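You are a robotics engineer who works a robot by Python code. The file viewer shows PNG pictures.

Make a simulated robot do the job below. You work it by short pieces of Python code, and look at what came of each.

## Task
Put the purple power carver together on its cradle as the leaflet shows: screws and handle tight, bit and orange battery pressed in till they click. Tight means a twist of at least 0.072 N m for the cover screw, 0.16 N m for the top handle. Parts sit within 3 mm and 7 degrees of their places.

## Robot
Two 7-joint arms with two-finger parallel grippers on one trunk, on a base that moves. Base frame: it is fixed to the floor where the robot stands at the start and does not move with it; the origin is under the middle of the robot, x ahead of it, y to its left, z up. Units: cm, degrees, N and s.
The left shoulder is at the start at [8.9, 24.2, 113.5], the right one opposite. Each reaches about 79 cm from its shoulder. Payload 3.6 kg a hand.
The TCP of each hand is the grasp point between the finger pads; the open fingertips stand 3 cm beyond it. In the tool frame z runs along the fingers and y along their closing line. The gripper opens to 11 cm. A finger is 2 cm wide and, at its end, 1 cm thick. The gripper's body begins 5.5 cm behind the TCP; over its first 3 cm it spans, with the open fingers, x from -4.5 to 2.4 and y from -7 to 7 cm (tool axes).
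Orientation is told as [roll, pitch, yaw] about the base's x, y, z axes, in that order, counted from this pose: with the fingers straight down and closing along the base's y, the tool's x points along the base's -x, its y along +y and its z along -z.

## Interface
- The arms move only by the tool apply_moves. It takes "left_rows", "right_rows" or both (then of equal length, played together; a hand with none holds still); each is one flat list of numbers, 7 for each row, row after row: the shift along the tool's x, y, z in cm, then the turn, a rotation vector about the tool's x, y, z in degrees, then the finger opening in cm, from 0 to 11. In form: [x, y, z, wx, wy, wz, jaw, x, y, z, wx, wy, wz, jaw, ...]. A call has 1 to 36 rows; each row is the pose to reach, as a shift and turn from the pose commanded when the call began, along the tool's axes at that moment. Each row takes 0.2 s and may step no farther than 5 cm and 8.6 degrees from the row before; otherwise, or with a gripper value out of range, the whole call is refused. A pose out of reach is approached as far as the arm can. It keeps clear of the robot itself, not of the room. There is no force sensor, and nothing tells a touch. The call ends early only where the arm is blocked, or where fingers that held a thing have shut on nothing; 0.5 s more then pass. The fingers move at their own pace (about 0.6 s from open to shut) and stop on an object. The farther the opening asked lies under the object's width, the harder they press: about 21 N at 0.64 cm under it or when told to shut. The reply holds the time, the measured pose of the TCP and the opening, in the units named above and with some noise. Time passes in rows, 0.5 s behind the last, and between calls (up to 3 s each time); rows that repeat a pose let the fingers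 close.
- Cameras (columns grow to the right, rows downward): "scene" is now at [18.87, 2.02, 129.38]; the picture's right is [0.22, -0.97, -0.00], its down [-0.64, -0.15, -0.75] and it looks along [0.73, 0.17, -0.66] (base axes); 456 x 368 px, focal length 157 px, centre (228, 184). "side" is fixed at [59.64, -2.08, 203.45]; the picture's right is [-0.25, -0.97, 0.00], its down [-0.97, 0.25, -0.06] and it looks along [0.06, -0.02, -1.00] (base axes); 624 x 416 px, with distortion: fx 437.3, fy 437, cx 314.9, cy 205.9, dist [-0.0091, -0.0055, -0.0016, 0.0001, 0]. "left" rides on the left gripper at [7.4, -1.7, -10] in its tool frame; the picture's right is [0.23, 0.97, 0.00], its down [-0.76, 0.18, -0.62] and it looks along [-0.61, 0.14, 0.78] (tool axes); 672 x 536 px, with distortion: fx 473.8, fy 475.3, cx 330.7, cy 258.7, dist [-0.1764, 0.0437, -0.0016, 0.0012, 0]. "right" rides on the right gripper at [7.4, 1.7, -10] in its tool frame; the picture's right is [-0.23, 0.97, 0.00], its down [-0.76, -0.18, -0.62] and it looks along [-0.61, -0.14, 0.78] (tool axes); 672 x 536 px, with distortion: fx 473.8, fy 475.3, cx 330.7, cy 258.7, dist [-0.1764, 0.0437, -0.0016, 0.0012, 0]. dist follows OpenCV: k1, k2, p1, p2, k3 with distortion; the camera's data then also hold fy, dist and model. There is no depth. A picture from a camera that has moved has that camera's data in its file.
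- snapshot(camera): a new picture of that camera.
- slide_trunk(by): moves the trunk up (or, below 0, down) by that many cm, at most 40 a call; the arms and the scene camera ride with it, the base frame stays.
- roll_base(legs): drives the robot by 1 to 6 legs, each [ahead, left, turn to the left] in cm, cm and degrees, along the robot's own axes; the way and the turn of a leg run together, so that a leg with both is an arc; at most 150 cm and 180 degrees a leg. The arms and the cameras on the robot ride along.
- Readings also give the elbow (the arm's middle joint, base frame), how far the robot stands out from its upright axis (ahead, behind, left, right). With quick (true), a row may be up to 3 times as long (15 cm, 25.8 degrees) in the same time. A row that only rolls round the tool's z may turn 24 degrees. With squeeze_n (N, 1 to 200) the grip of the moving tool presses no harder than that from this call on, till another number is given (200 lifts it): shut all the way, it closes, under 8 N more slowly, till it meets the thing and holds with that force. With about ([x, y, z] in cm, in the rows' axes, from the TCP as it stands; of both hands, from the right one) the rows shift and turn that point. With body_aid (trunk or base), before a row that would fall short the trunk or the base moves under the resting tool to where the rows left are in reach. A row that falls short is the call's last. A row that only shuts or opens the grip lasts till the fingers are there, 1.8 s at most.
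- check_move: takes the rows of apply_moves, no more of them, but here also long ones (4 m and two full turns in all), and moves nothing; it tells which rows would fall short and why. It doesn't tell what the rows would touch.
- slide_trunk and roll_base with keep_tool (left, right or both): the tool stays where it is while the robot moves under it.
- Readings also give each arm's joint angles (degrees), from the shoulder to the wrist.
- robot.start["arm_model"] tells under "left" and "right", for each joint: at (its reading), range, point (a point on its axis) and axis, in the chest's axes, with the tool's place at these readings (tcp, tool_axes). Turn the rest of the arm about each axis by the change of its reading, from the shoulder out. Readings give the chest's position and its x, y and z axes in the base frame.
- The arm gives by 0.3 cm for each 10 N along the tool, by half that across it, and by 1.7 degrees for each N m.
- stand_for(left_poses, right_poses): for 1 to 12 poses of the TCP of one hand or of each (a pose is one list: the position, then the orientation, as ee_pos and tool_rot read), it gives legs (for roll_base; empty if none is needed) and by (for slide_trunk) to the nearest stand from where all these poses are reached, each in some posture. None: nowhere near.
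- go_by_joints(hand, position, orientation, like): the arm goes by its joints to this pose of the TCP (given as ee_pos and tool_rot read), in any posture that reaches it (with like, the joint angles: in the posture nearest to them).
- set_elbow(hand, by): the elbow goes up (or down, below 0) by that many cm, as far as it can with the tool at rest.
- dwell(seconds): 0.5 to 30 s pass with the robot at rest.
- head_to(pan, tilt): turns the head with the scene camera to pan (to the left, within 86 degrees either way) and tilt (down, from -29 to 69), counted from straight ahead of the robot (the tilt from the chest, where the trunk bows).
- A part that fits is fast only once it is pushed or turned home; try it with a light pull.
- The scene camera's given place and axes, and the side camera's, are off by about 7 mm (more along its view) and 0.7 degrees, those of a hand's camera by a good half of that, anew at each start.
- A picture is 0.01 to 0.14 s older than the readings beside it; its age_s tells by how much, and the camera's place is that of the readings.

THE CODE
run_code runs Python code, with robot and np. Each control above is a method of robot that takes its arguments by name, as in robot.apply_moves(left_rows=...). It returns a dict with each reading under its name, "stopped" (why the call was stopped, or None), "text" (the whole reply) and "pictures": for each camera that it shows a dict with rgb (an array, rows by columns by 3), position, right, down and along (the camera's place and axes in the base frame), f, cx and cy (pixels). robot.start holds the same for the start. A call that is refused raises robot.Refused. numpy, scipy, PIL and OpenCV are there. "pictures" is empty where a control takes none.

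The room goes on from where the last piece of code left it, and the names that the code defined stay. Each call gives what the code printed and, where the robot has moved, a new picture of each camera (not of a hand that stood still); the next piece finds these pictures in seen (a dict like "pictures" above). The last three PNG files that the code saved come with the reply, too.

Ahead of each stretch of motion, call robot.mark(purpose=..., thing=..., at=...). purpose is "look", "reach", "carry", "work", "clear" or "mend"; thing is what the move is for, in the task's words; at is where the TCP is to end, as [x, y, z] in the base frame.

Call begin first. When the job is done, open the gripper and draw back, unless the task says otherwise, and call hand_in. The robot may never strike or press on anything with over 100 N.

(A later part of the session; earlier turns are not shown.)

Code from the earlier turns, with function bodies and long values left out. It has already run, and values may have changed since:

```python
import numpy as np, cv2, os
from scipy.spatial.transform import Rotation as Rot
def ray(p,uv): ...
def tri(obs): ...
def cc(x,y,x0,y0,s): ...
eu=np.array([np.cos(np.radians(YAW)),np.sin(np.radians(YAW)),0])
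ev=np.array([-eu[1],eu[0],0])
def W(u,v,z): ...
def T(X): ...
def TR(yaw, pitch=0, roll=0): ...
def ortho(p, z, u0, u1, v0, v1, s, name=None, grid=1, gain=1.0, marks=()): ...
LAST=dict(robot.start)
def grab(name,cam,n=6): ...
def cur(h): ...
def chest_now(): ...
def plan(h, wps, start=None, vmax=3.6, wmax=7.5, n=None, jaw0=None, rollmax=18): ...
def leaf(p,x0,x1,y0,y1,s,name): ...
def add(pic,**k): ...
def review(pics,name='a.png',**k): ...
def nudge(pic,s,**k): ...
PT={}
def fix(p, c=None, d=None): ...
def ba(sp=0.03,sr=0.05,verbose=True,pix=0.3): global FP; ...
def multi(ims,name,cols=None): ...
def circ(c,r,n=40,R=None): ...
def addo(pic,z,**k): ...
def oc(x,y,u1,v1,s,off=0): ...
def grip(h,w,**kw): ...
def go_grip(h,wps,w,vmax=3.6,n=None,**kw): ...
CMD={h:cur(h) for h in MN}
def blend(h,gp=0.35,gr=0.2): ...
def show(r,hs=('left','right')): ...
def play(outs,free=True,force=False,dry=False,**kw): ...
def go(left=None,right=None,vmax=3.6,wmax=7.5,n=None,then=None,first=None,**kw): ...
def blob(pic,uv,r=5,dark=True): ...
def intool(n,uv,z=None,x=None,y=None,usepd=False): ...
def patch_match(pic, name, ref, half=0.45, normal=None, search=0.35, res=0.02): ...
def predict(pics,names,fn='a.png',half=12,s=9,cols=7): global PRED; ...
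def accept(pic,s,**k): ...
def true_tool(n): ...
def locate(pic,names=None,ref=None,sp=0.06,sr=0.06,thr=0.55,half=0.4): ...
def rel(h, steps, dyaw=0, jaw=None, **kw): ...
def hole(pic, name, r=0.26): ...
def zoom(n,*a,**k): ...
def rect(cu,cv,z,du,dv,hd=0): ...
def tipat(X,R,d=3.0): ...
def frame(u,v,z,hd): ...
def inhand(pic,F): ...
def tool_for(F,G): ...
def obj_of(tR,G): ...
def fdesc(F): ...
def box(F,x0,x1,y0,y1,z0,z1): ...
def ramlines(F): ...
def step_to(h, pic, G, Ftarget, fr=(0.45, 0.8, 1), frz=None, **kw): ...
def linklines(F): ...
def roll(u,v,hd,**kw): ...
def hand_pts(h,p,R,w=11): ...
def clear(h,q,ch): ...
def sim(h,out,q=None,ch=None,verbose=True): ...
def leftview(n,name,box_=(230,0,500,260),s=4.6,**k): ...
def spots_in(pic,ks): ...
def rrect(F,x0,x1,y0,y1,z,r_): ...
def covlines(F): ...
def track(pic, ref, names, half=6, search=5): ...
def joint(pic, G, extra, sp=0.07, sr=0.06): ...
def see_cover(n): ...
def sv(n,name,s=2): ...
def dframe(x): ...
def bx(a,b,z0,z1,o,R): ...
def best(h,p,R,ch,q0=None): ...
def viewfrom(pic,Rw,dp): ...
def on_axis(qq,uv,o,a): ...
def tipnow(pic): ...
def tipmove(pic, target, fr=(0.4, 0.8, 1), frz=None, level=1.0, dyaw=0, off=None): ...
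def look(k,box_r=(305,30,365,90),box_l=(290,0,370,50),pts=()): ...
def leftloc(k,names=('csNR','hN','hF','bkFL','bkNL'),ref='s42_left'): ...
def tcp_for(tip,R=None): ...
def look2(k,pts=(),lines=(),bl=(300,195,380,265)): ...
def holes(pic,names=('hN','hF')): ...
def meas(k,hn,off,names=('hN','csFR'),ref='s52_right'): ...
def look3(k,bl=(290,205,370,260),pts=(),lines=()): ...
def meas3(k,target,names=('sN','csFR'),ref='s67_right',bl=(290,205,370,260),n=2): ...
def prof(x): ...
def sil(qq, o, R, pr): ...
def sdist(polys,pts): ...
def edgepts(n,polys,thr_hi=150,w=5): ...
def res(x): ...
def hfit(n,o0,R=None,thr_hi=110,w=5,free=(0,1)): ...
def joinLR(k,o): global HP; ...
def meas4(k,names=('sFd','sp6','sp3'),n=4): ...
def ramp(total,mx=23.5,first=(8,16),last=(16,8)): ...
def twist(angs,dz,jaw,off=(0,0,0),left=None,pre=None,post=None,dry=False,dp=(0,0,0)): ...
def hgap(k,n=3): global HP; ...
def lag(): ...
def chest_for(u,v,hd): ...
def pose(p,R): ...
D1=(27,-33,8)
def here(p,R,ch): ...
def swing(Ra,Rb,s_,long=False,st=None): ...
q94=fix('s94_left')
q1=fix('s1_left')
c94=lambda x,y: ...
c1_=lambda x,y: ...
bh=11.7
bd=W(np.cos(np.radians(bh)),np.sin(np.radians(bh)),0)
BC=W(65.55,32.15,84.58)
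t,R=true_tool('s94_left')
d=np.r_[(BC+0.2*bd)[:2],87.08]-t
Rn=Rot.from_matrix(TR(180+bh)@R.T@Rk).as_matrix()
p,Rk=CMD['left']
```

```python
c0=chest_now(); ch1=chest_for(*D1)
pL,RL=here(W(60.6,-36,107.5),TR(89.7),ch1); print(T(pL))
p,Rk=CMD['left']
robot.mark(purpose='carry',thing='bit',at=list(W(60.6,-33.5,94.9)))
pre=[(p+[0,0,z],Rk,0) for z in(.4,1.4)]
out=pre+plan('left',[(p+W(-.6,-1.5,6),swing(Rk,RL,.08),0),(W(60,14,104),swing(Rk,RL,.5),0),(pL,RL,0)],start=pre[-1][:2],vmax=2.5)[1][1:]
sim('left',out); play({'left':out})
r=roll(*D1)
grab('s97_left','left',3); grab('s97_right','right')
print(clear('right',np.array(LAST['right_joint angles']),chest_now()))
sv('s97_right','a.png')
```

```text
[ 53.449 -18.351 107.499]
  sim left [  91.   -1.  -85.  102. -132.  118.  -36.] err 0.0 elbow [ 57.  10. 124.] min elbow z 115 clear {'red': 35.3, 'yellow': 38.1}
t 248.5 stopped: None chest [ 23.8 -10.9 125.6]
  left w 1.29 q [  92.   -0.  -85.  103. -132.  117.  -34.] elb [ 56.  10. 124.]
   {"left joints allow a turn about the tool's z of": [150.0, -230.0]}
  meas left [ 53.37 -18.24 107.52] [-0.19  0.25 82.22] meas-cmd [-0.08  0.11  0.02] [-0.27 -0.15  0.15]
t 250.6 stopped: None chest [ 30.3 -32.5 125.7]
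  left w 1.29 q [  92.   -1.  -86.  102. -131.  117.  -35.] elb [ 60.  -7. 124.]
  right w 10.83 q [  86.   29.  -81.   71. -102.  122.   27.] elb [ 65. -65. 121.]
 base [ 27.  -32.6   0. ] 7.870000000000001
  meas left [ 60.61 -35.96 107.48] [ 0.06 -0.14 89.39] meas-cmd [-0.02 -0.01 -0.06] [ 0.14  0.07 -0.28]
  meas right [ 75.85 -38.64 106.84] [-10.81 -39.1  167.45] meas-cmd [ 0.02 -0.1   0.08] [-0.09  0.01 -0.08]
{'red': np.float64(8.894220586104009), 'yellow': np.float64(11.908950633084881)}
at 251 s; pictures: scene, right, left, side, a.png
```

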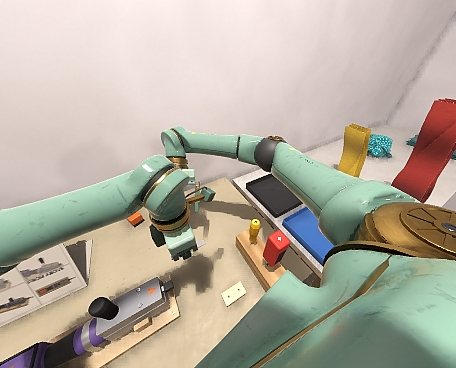

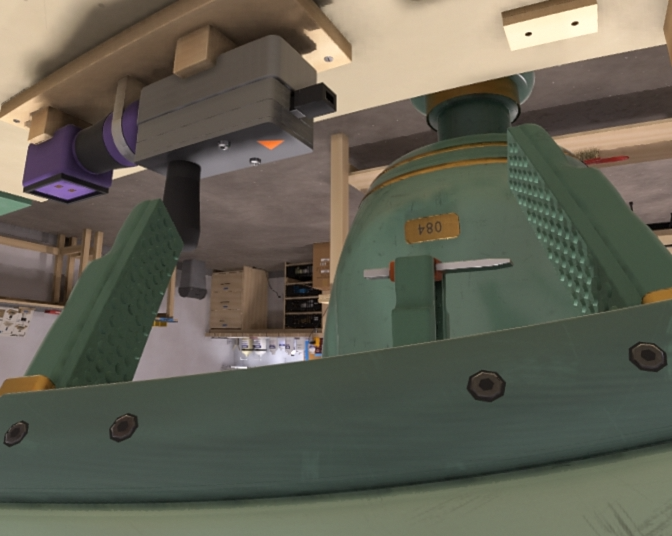

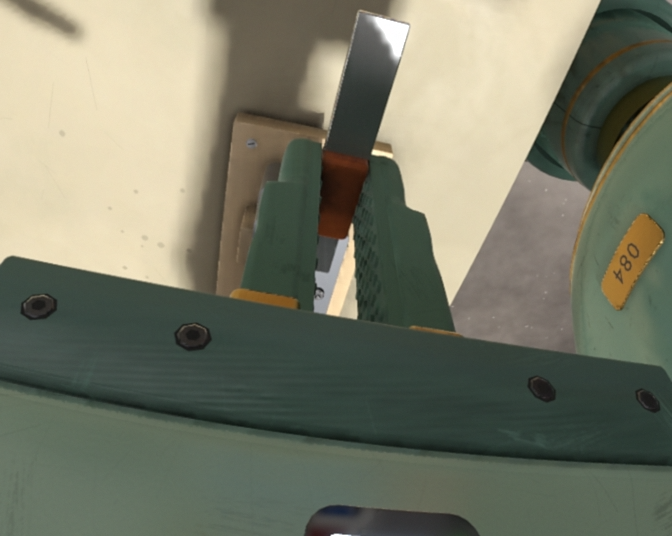

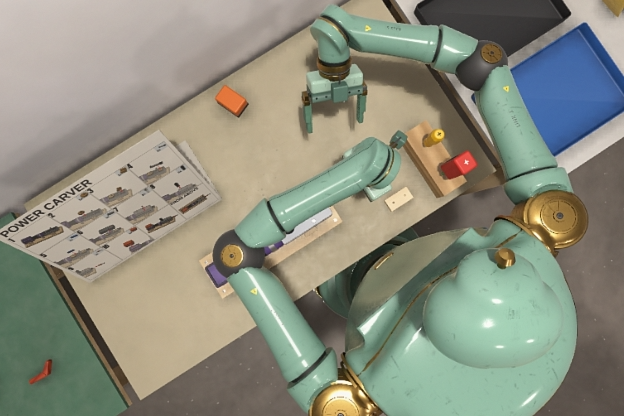

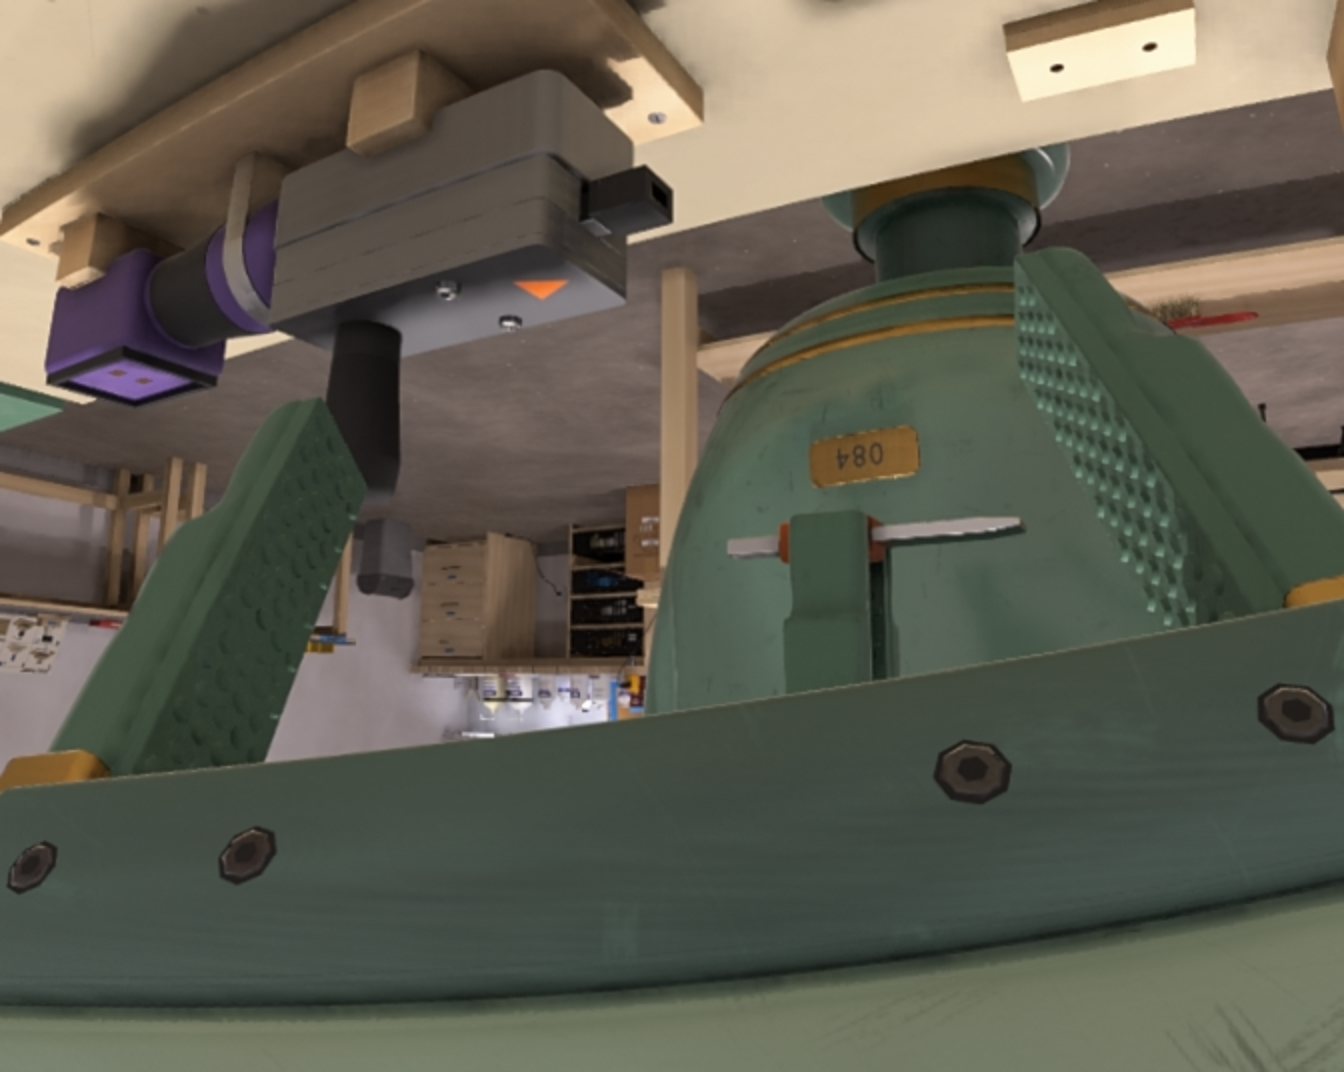

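```python
for c in ['left','right','scene','side']: grab('s98_'+c,c,8)
sv('s98_left','a.png',2); sv('s98_right','b.png',2); sv('s98_side','c.png',2)
print({k:T(v).round(2) for k,v in PT.items()})
```

```text
{'batNL': array([ 94.1 , -20.22,  84.02]), 'bayFL': array([63.65,  6.83, 93.84]), 'bayFR': array([63.53, -1.19, 93.97]), 'bossF': array([ 62.53, -22.08,  94.48]), 'bossN': array([ 58.82, -22.07,  94.47]), 'cNL': array([54.79,  9.32, 85.79]), 'cNR': array([ 54.65, -28.6 ,  85.7 ]), 'covL': array([ 71.18, -42.93,  87.38]), 'covR': array([ 72.04, -46.49,  87.38]), 'csNL': array([56.25,  7.82, 85.89]), 'csNR': array([ 56.18, -27.19,  85.78]), 'goldF': array([61.54,  2.82, 93.51]), 'goldN': array([59.92,  2.82, 93.56]), 'gpin': array([ 86.39, -17.79,  86.64]), 'lh1': array([52.44, 16.8 , 84.9 ]), 'lh2': array([54.81, 19.74, 84.83]), 'link': array([53.62, 18.27, 84.86]), 'lstand': array([96.74, -4.66, 84.31]), 'pinFL': array([ 62.95, -13.53,  92.08]), 'pinNL': array([ 58.47, -13.52,  92.11]), 'rhFL': array([ 99.27, -27.72,  85.38]), 'rhFR': array([100.12, -29.48,  85.36]), 'rpin': array([ 91.47, -32.43,  86.21]), 'scr1': array([ 51.58, -42.87,  86.47]), 'scr2': array([ 51.58, -46.48,  86.47]), 'gc': array([ 86.26, -16.95,  85.17]), 'gt0': array([ 88.53, -17.06,  85.25]), 'gt2': array([ 88.15, -18.25,  85.18]), 'gt8': array([ 84.98, -18.82,  85.18]), 'gt9': array([ 84.52, -18.44,  85.17]), 'pinFR': array([ 62.9 , -26.46,  92.05]), 'pinNR': array([ 58.39, -26.47,  91.97]), 'pkFL': array([ 62.21, -23.24,  91.92]), 'pkFR': array([ 62.31, -26.35,  91.78]), 'pkNL': array([ 59.02, -23.22,  91.83]), 'pkNR': array([ 58.99, -26.32,  91.83]), 'sp1': array([ 77.14, -17.6 ,  84.02]), 'sp2': array([ 76.1 , -15.24,  84.01]), 'sp3': array([ 74.67, -19.85,  84.03]), 'sp4': array([ 72.47,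 -14.47,  84.01]), 'sp5': array([ 69.79, -14.43,  84.01]), 'sp6': array([ 70.59, -20.81,  84.02]), 'gd1': array([ 94.55, -50.49,  85.68]), 'gd2': array([ 92.04, -52.4 ,  85.74]), 'csFR': array([ 65.19, -27.17,  85.85]), 'rbNL': array([ 97.26, -28.67,  84.  ]), 'rhNR': array([ 98.07, -30.46,  85.3 ]), 'hN': array([ 58.83, -22.06,  94.84]), 'hF': array([ 62.52, -22.08,  94.84]), 'bkNR': array([ 49.75, -48.17,  85.3 ]), 'bkFR': array([ 53.35, -48.15,  85.28]), 'bkNL': array([ 49.79, -41.01,  85.29]), 'bkFL': array([ 53.44, -41.13,  85.29]), 'stFL': array([ 65.15, -53.78,  90.88]), 'stFR': array([ 65.15, -60.75,  90.92]), 'stFLb': array([ 65.09, -53.74,  83.98]), 'yh': array([ 59.9 , -57.29,  90.9 ]), 'rh': array([ 51.35, -57.29,  90.9 ]), 'sF': array([ 62.55, -22.06,  95.64]), 'triF': array([ 61.55, -24.4 ,  94.86]), 'sN': array([ 58.82, -22.07,  95.63]), 'sFd': array([ 62.53, -22.07,  95.19]), 'sNd': array([ 58.82, -22.07,  95.19]), 'stud': array([ 60.73, -16.01,  96.08])}
at 251 s; pictures: a.png, b.png, c.png
```

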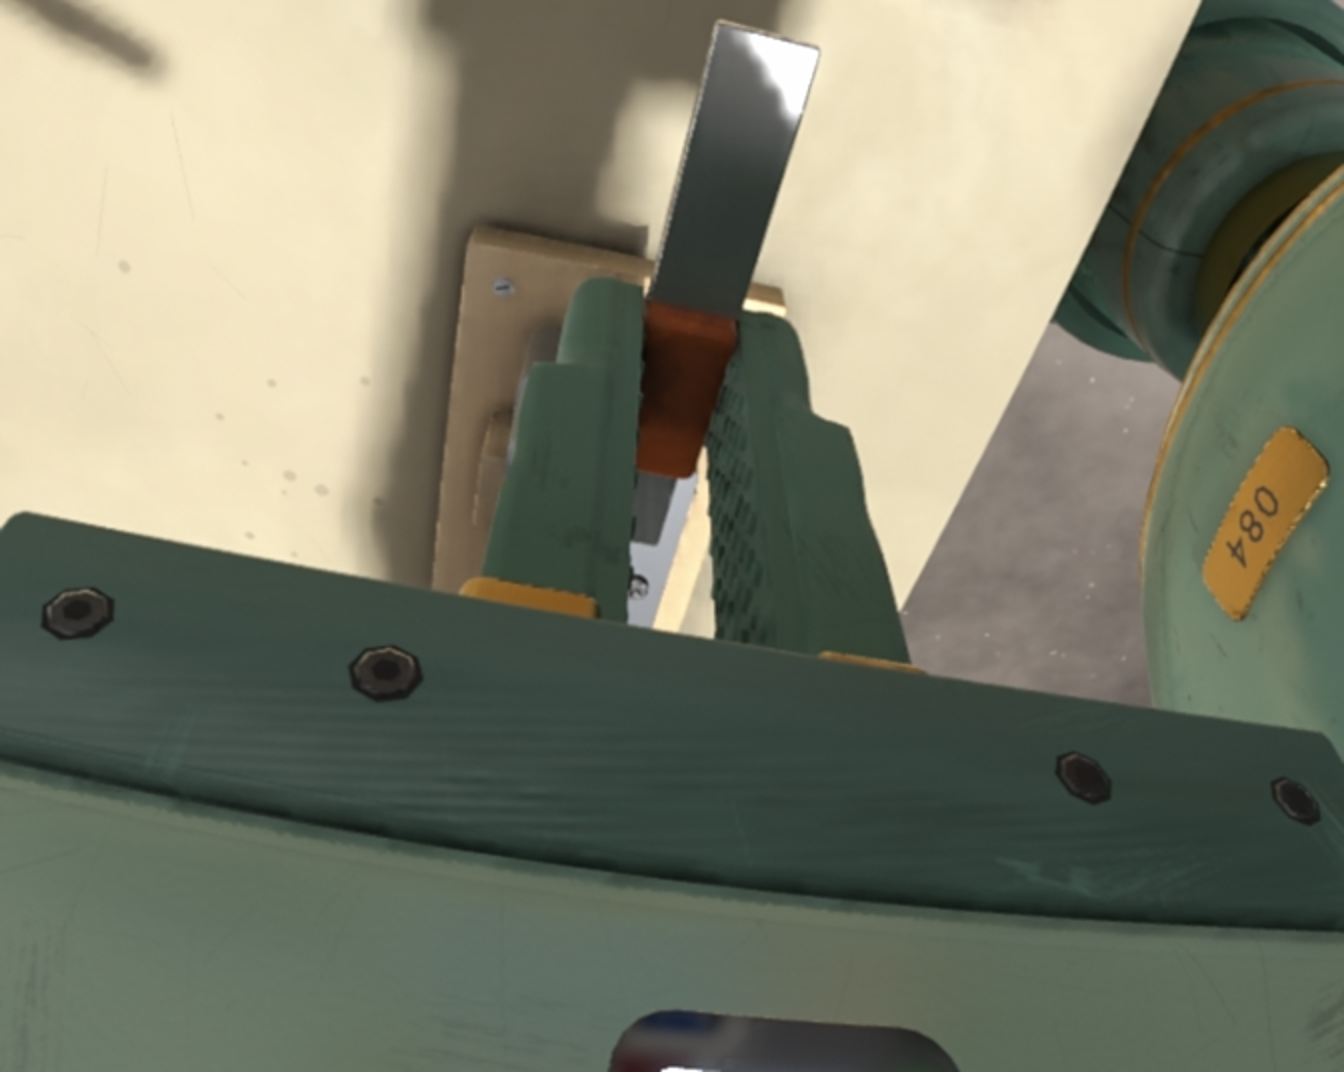

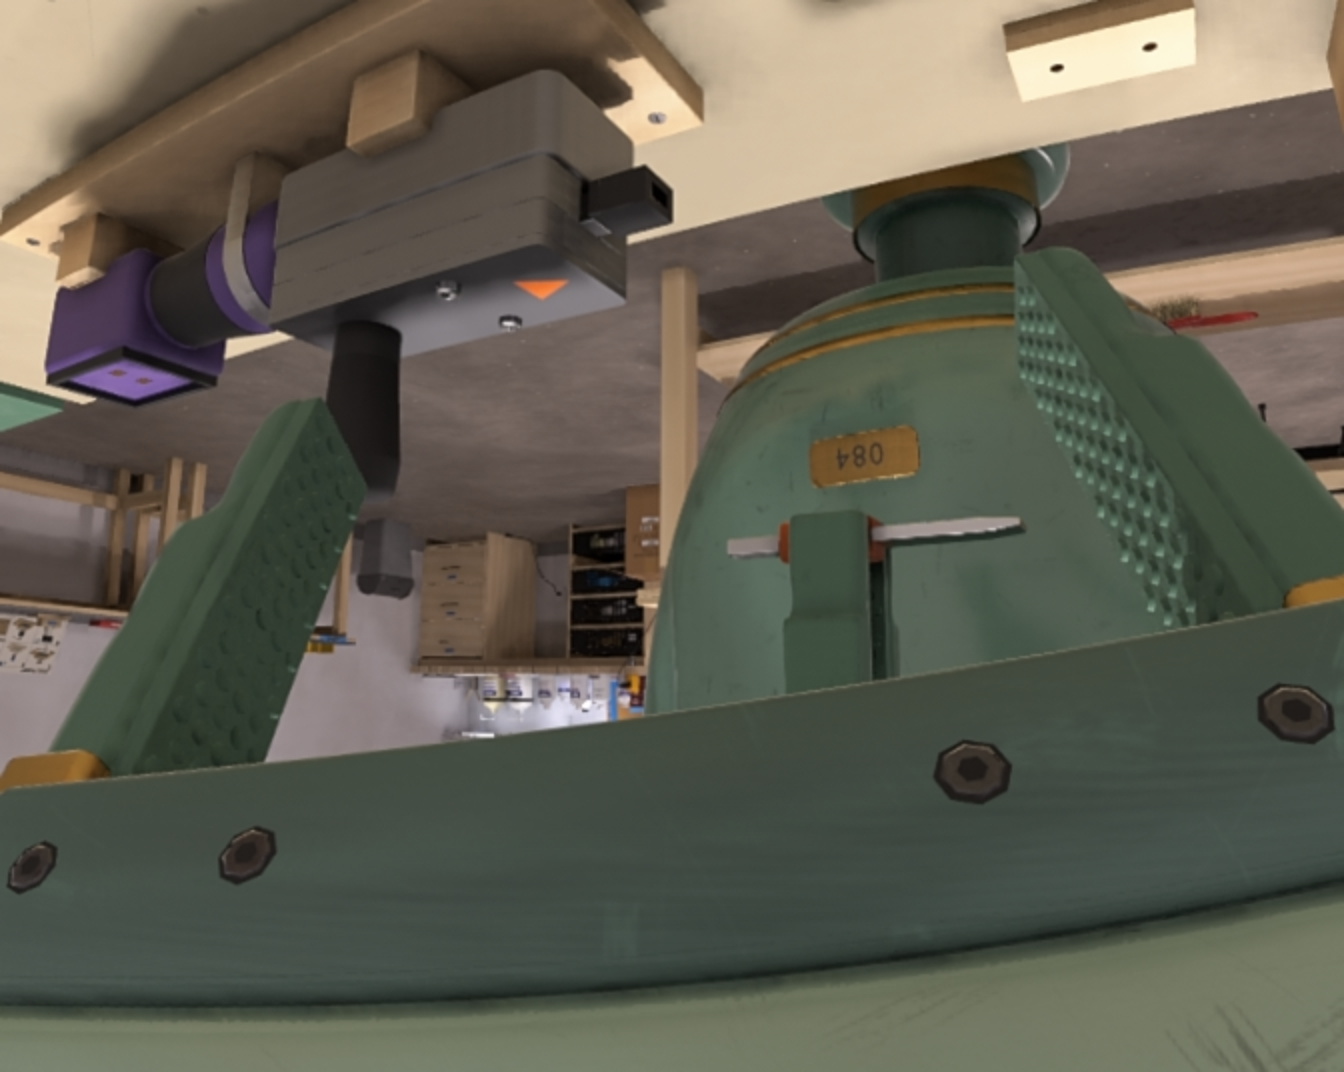

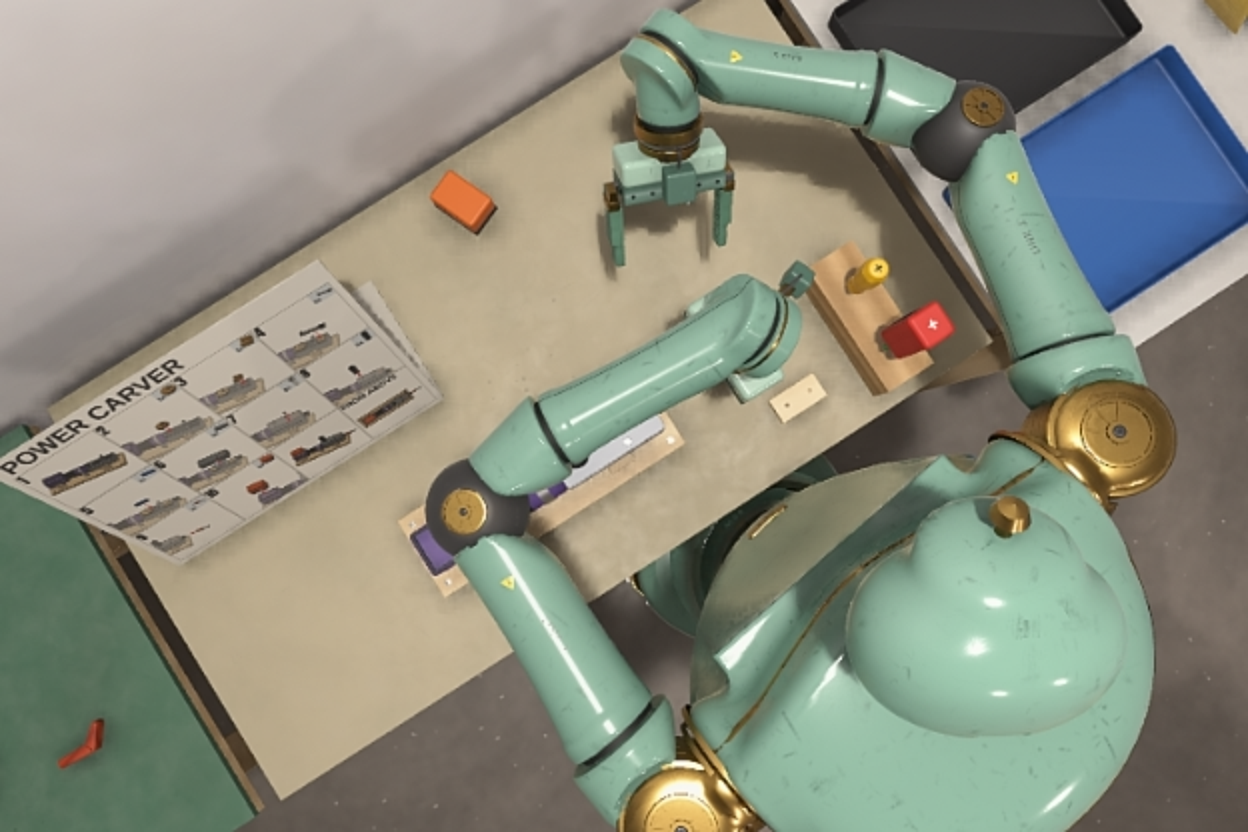

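```python
n='s98_right'
zoom(n,(280,70,350,130),16,'a.png',gain=2.5,gamma=0.8)
zoom(n,(350,235,520,305),7,'b.png',gain=1.5)
zoom(n,(0,0,620,220),2.4,'c.png',gain=1.2,pts=[PT[k] for k in ['sFd','sNd','csNR','bkNR','bkFR','bkNL','bkFL','goldN','goldF','bayFL','bayFR']])
```

```text
at 251 s; pictures: a.png, b.png, c.png
```

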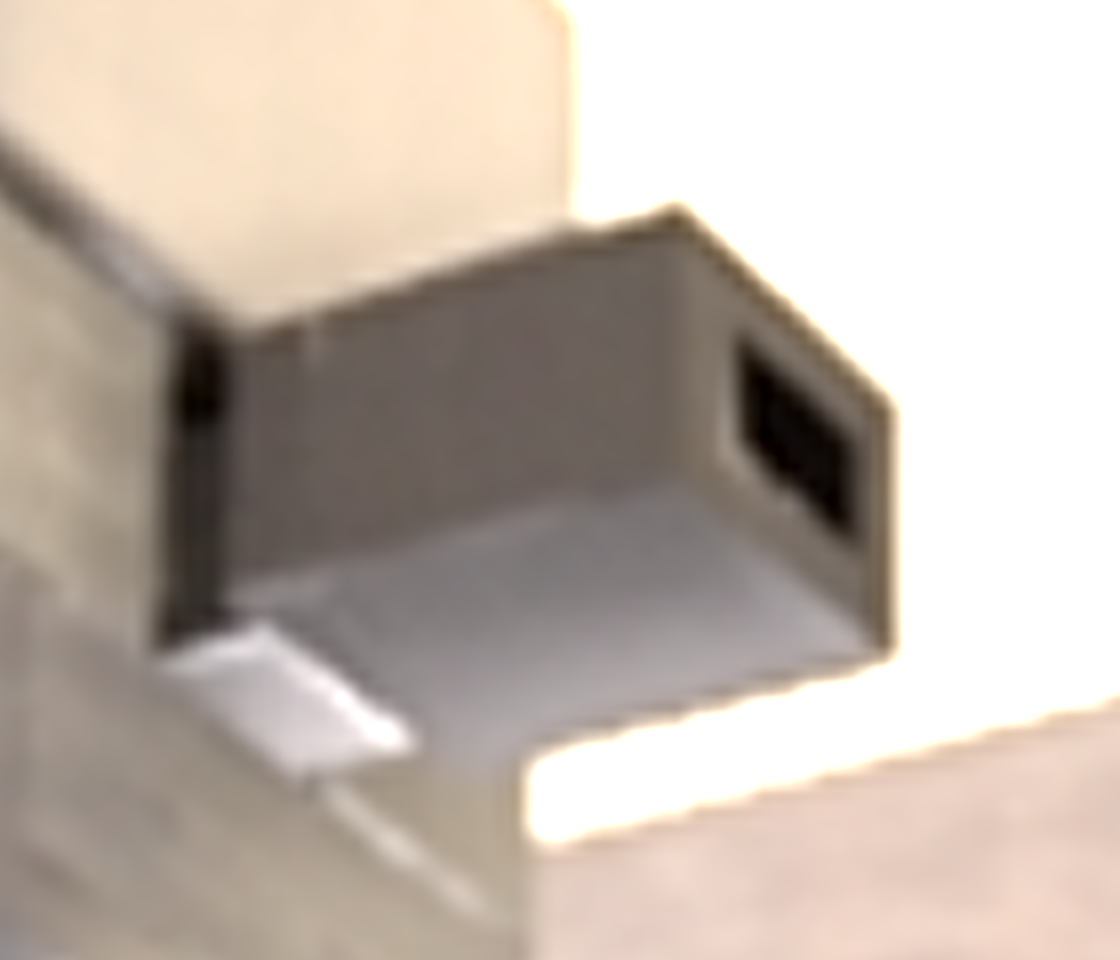

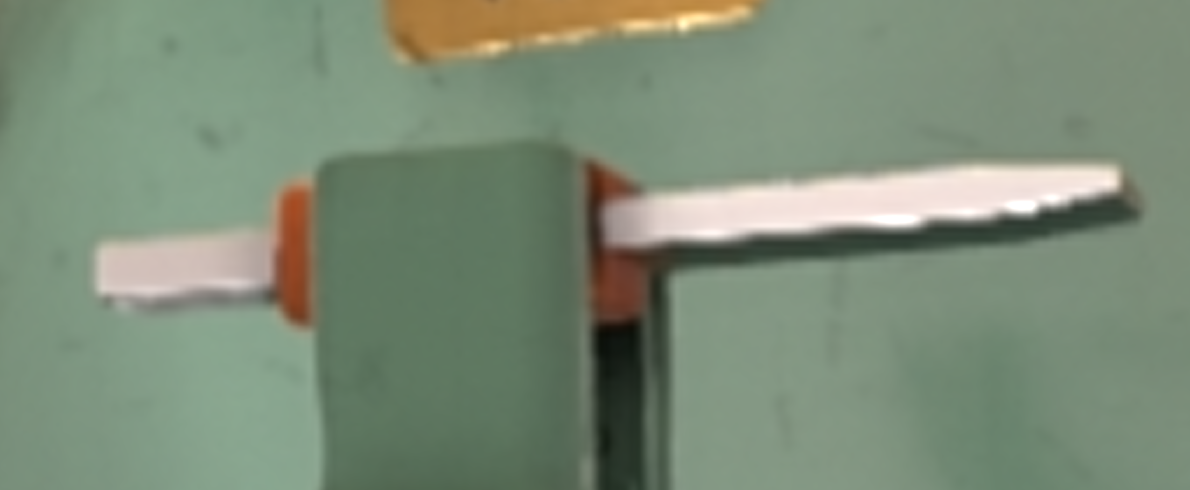

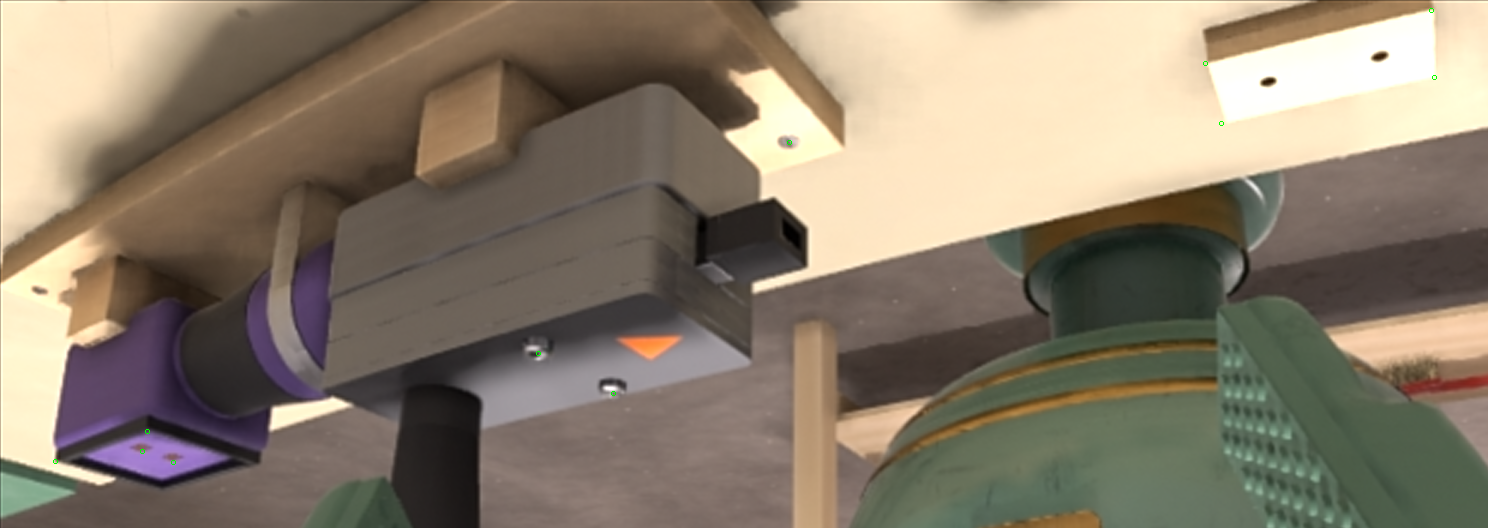

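```python
n='s98_right'
add(n,csNR=cc(787.5,142,0,0,2.4),sFd=cc(537.5,351,0,0,2.4),sNd=cc(612.5,391,0,0,2.4),goldF=cc(141,447,0,0,2.4),goldN=cc(172,457,0,0,2.4))
locate(n)
q=fix(n); print('cam',T(q['position']))
hd=[cc(680,205,280,70,16),cc(895,400,280,70,16),cc(895,657,280,70,16),cc(680,482,280,70,16)]
sk=[cc(737,328,280,70,16),cc(857,440,280,70,16),cc(857,553,280,70,16),cc(737,447,280,70,16)]
def onv(q,uv,v):
    d=ray(q,uv); return q['position']+d*(v-q['position']@ev)/(d@ev)
def onu(q,uv,u):
    d=ray(q,uv); return q['position']+d*(u-q['position']@eu)/(d@eu)
for v in (-29.8,-29.9,-30.0):
    print(v,[T(onv(q,a,v)).round(2) for a in hd],[T(onv(q,a,v)).round(2) for a in sk])
# bit
tl,Rl=cur('left'); print(T(tl))
for nm,(x,y),u in [('tang tip bot',(97,245),61.06),('tang tip top',(97,294),61.06),('tang root bot',(275,232),61.06),('tang root top',(275,284),61.06),('blade root bot',(605,201),61.26),('blade root top',(605,250),61.26),('blade tip',(1122,177),61.26),('blade mid bot',(960,166),61.26),('blade mid top',(960,220),61.26),('collar bot',(290,183),61.28),('collar top',(290,320),61.28),('finger tip l',(325,158),62.3),('finger tip r',(570,142),62.3)]:
    X=onu(q,cc(x,y,350,235,7),u); print(nm,T(X).round(2),(Rl.T@(X-tl)).round(2))
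```

```text
located s98_right [ 75.865 -38.699 106.905] [-11.02 -39.11 167.69] res {'csNR': 0.7, 'sFd': 0.1, 'sNd': 0.3, 'goldF': 0.3, 'goldN': 0.7}
cam [ 86.554 -44.705 109.514]
-29.8 [array([ 61.49, -29.8 ,  91.73]), array([ 59.56, -29.8 ,  91.71]), array([ 59.54, -29.8 ,  92.99]), array([ 61.45, -29.8 ,  93.06])] [array([ 60.99, -29.8 ,  92.08]), array([ 59.91, -29.8 ,  92.08]), array([ 59.9 , -29.8 ,  92.65]), array([ 60.97, -29.8 ,  92.65])]
-29.9 [array([ 61.66, -29.9 ,  91.85]), array([ 59.74, -29.9 ,  91.82]), array([ 59.72, -29.9 ,  93.1 ]), array([ 61.62, -29.9 ,  93.17])] [array([ 61.16, -29.9 ,  92.19]), array([ 60.09, -29.9 ,  92.2 ]), array([ 60.08, -29.9 ,  92.76]), array([ 61.14, -29.9 ,  92.77])]
-30.0 [array([ 61.83, -30.  ,  91.97]), array([ 59.92, -30.  ,  91.94]), array([ 59.91, -30.  ,  93.21]), array([ 61.79, -30.  ,  93.28])] [array([ 61.33, -30.  ,  92.31]), array([ 60.27, -30.  ,  92.32]), array([ 60.26, -30.  ,  92.87]), array([ 61.32, -30.  ,  92.88])]
[ 60.607 -35.957 107.48 ]
tang tip bot [ 61.06 -32.64 104.89] [-3.32 -0.42  2.59]
tang tip top [ 61.06 -32.64 105.32] [-3.32 -0.42  2.17]
tang root bot [ 61.06 -34.29 104.9 ] [-1.67 -0.44  2.58]
tang root top [ 61.06 -34.28 105.34] [-1.68 -0.44  2.14]
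blade root bot [ 61.26 -37.2  104.91] [ 1.24 -0.67  2.57]
blade root top [ 61.26 -37.19 105.3 ] [ 1.23 -0.67  2.18]
blade tip [ 61.26 -41.23 105.05] [ 5.27 -0.71  2.42]
blade mid bot [ 61.26 -40.02 104.86] [ 4.06 -0.7   2.61]
blade mid top [ 61.26 -40.   105.28] [ 4.04 -0.7   2.19]
collar bot [ 61.28 -34.52 104.54] [-1.44 -0.66  2.94]
collar top [ 61.28 -34.5  105.69] [-1.46 -0.66  1.8 ]
finger tip l [ 62.3  -35.23 104.57] [-0.74 -1.69  2.91]
finger tip r [ 62.3  -37.25 104.62] [ 1.28 -1.71  2.86]
at 251 s; pictures: none, as the robot has not moved
```

```python
p=W(60.60,-33.95,94.86)
robot.mark(purpose='carry',thing='bit',at=list(map(float,p)))
go(left=[(W(60.6,-34.3,97.0),TR(89.7),0),(p,TR(89.7),0)],vmax=2.3,free=False)
grab('s99_left','left',8); grab('s99_right','right',8)
zoom('s99_left',(280,190,400,330),8,'a.png',gain=2.0,gamma=0.8)
zoom('s99_right',(290,50,410,130),11,'b.png',gain=1.8,gamma=0.8)
```

```text
t 253.3 stopped: None chest [ 30.2 -32.4 125.9]
  left w 1.29 q [  78.    3.  -96.  101. -141.  105.  -32.] elb [ 59.  -5. 116.]
   {"left joints allow a turn about the tool's z of": [160.0, -220.0]}
  meas left [ 60.66 -33.98  94.91] [-0.04 -0.12 89.42] meas-cmd [ 0.06 -0.03  0.05] [ 0.12 -0.04 -0.28]
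at 253 s; pictures: scene, left, side, a.png, b.png
```

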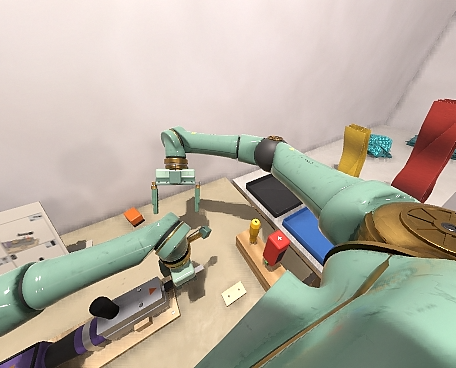

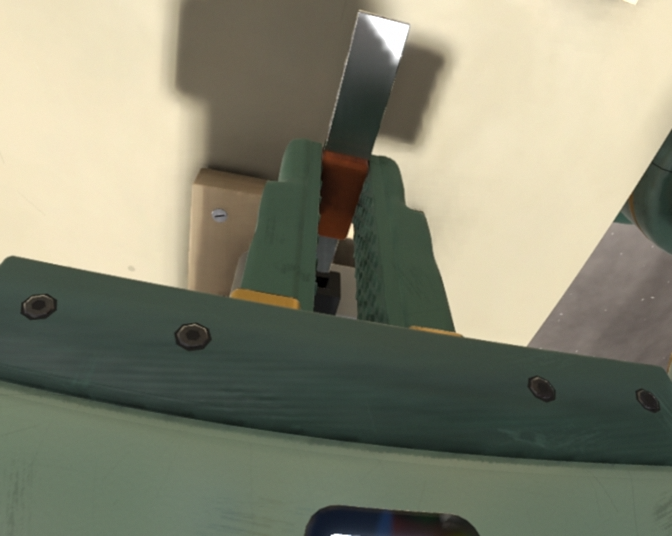

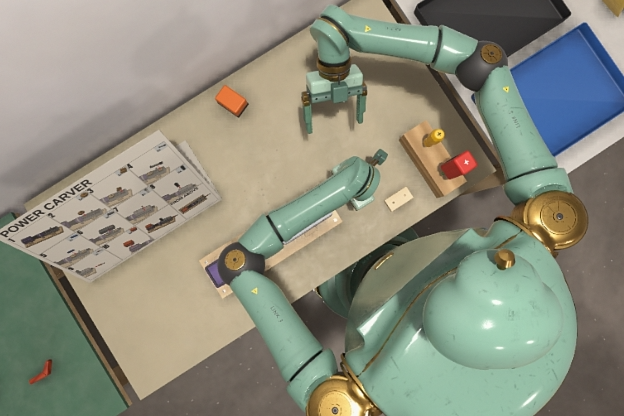

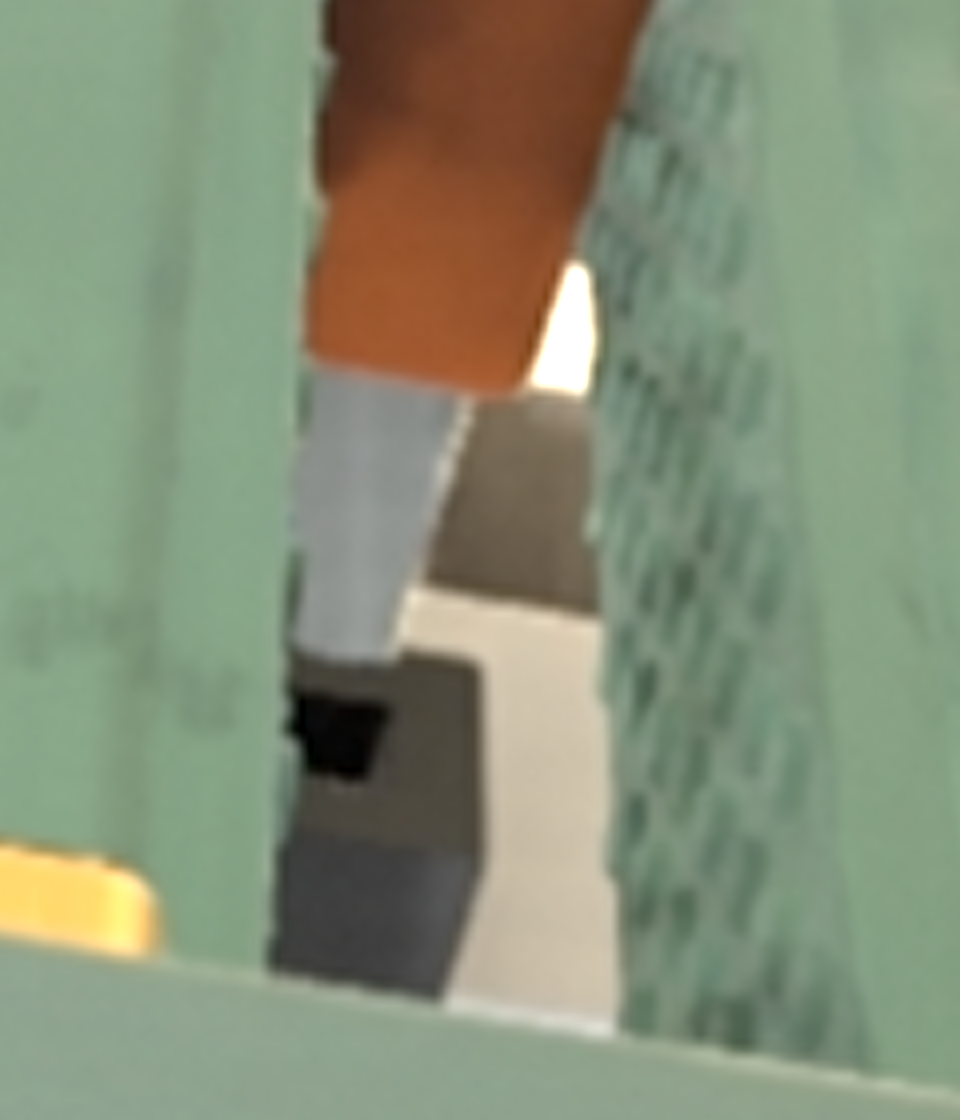

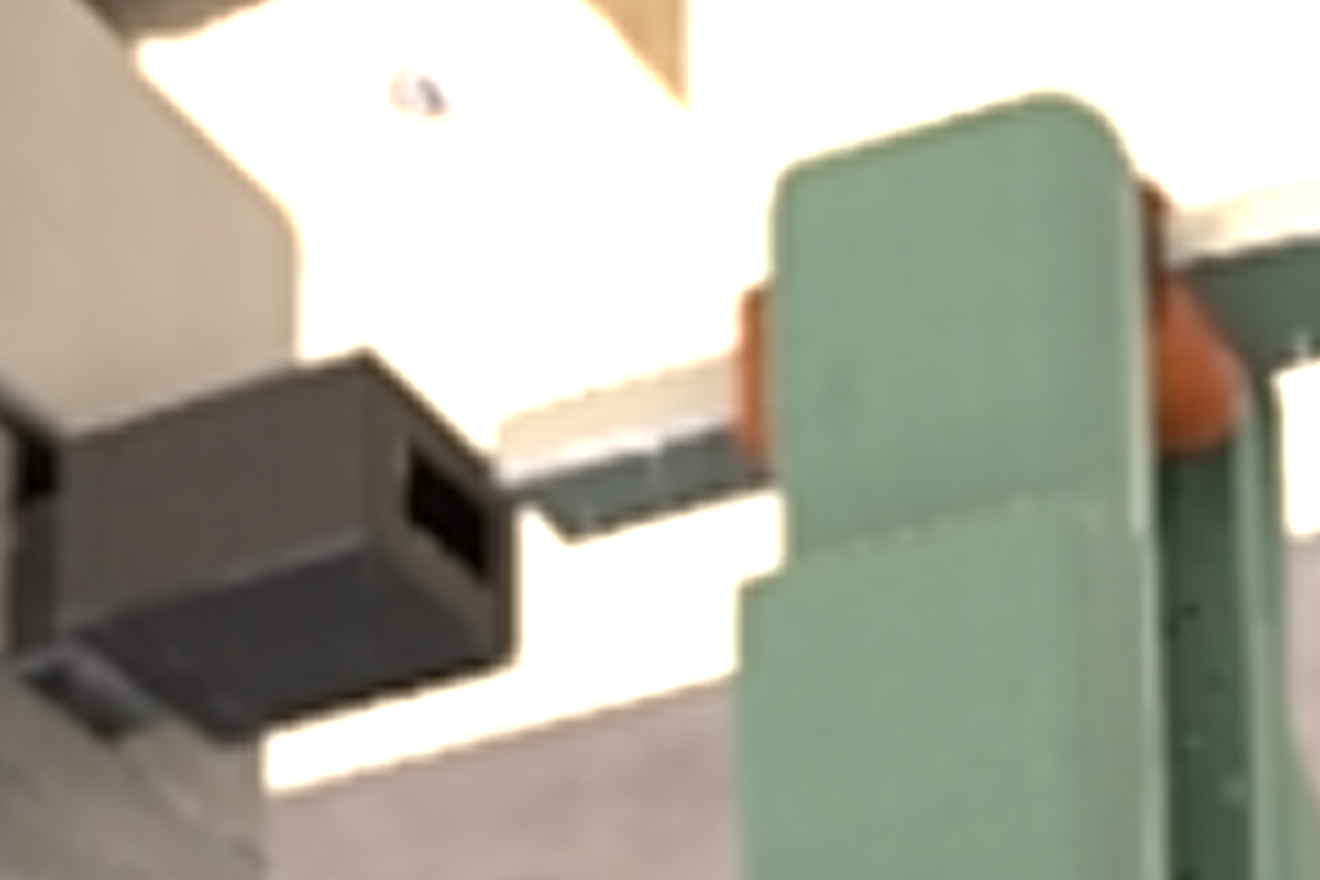

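```python
grab('s99_left','left',16); grab('s99_right','right',16)
zoom('s99_left',(305,255,355,305),20,'a.png',gain=3.0,gamma=0.7)
zoom('s99_right',(315,72,365,117),22,'b.png',gain=1.0,gamma=0.6)
zoom('s99_right',(315,72,365,117),22,'c.png',gain=1.0,gamma=1.5)
```

```text
at 253 s; pictures: a.png, b.png, c.png
```

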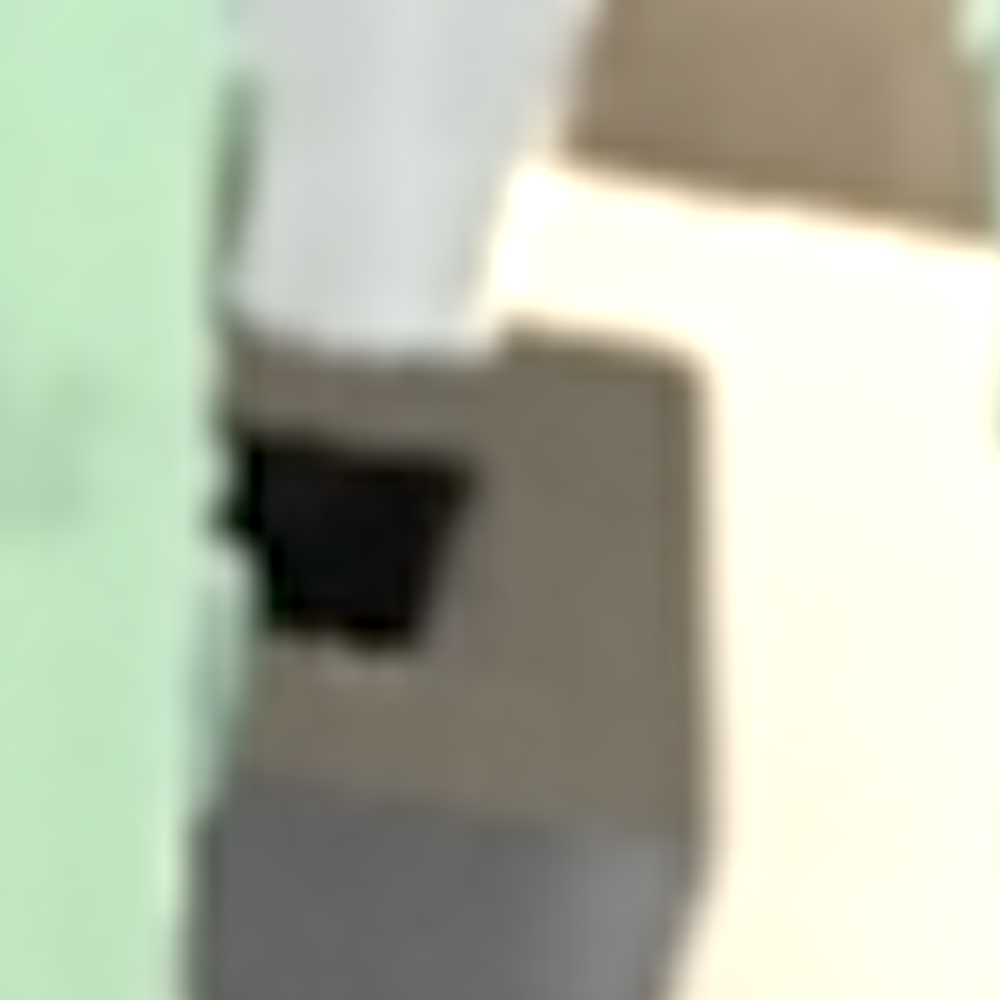

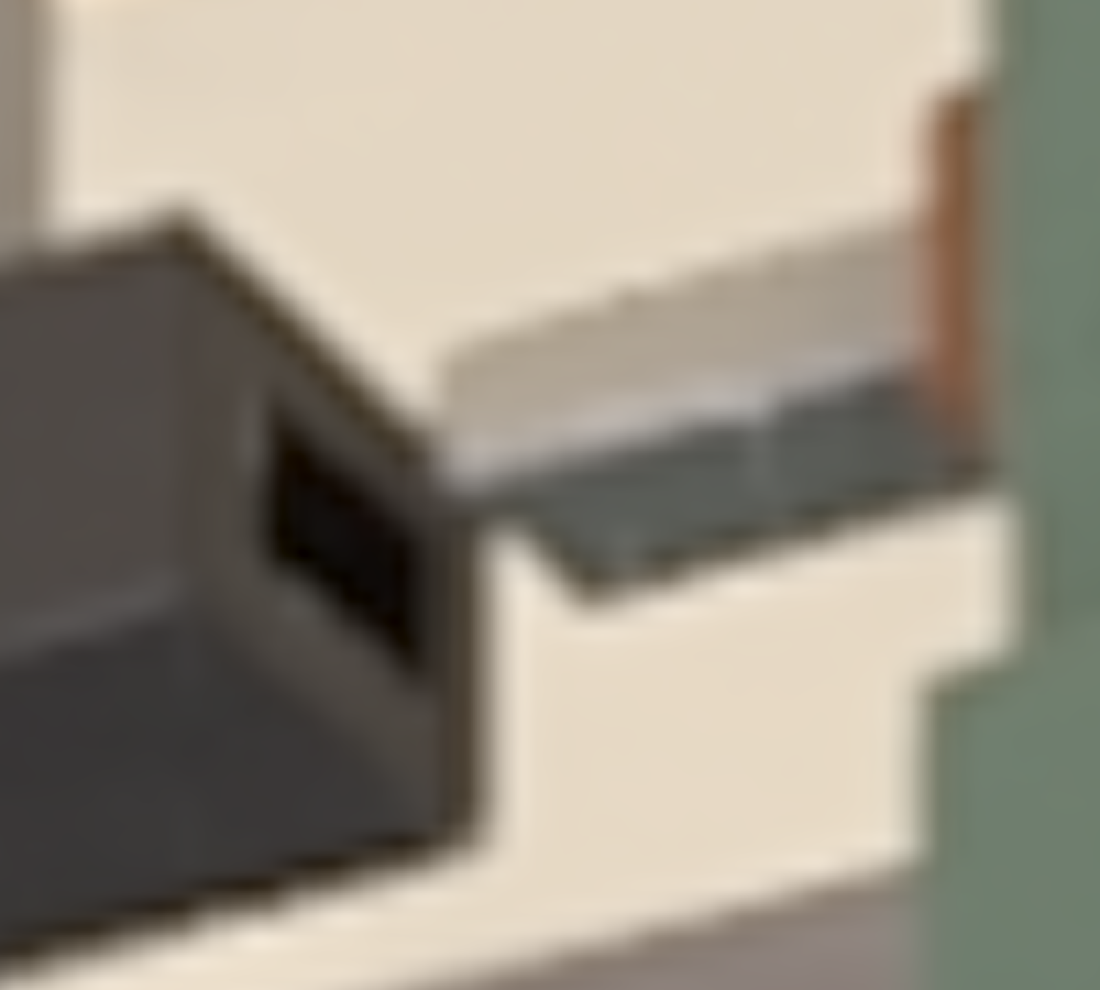

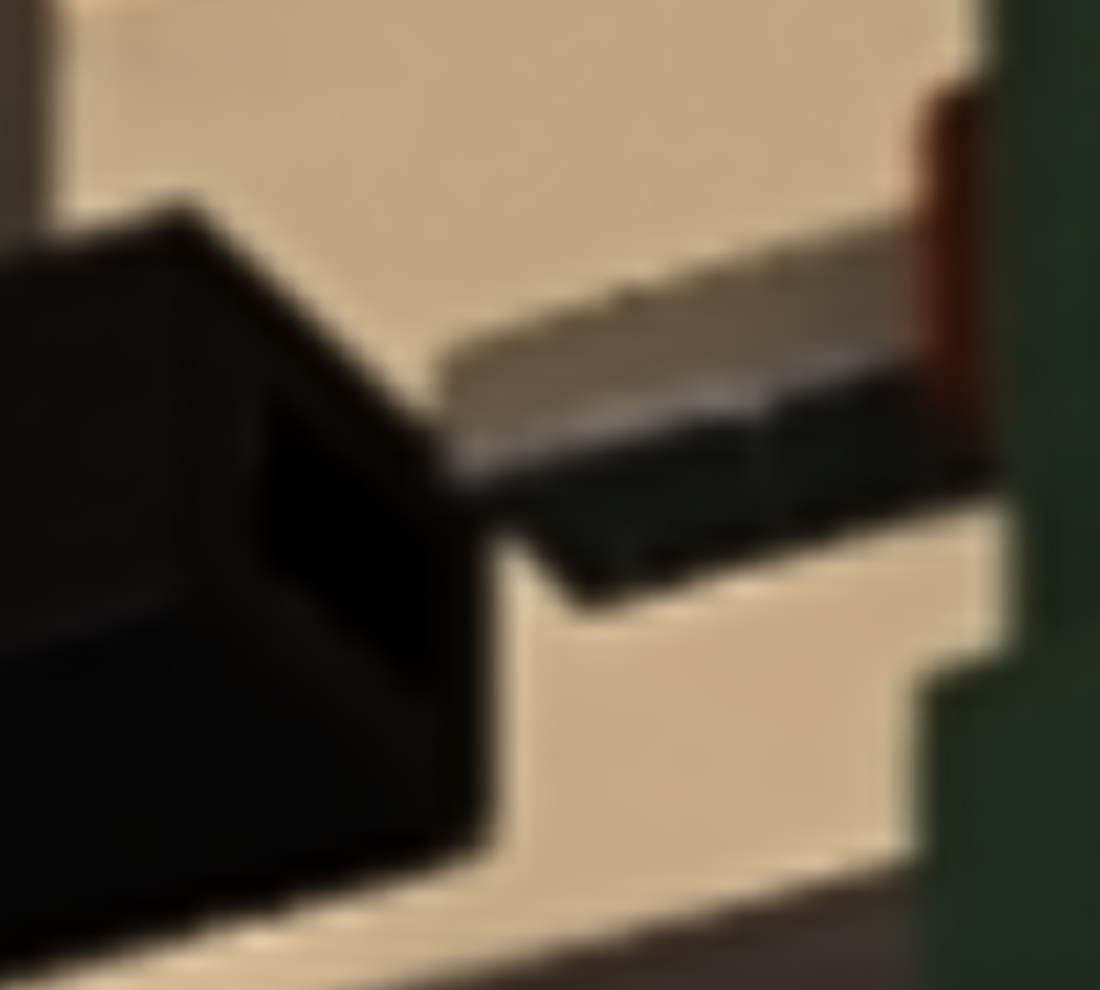

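```python
track('s99_right','s98_right',['csNR','sFd','sNd','goldF','goldN']); locate('s99_right')
L=lambda x,y:cc(x,y,305,255,20); Rr=lambda x,y:cc(x,y,315,72,22)
ql=fix('s99_left'); qr=fix('s99_right')
for nm,a,b in [('head NT',L(718,845),Rr(485,845)),('head NB',L(706,360),Rr(485,485)),('sock NB',L(482,465),Rr(425,545)),('sock NT',L(486,668),Rr(425,692)),('tang NT',L(465,365),Rr(590,610)),('tang NT2',L(490,368),Rr(590,610))]:
    X,e=tri([(ql,a),(qr,b)]); print(nm,T(X).round(3),e)
for nm,a in [('tang FT',Rr(440,485)),('tang FB',Rr(440,355)),('tang NT',Rr(590,610))]: print(nm,T(onv(qr,a,-30.6)).round(2))
for nm,a in [('sock FT',Rr(265,555)),('sock FB',Rr(265,395)),('sock NT',Rr(425,692))]: print(nm,T(onv(qr,a,-29.9)).round(2))
```

```text
lost goldN 0.43
  located s99_right [ 75.768 -38.585 106.929] [-10.93 -39.11 167.57] res {'csNR': 0.9, 'sFd': 0.2, 'sNd': 0.3, 'goldF': 0.8}
head NT [ 59.603 -29.851  93.081] [array([ 0. , -0.3]), array([-0.1,  0.1])]
head NB [ 59.621 -29.858  91.773] [array([ 0. , -0.1]), array([-0.,  0.])]
sock NB [ 60.054 -29.88   92.215] [array([-0.,  0.]), array([ 0., -0.])]
sock NT [ 60.036 -29.868  92.741] [array([ 0. , -0.2]), array([-0.1,  0.1])]
tang NT [ 60.225 -30.563  92.732] [array([ 0.1, -0.4]), array([-0.1,  0.2])]
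tang NT2 [ 60.175 -30.537  92.699] [array([ 0.1, -0.4]), array([-0.1,  0.1])]
tang FT [ 61.25 -30.6   92.81]
tang FB [ 61.26 -30.6   92.36]
tang NT [ 60.27 -30.6   92.75]
sock FT [ 61.11 -29.9   92.79]
sock FB [ 61.13 -29.9   92.23]
sock NT [ 60.08 -29.9   92.77]
at 253 s; pictures: none, as the robot has not moved
```

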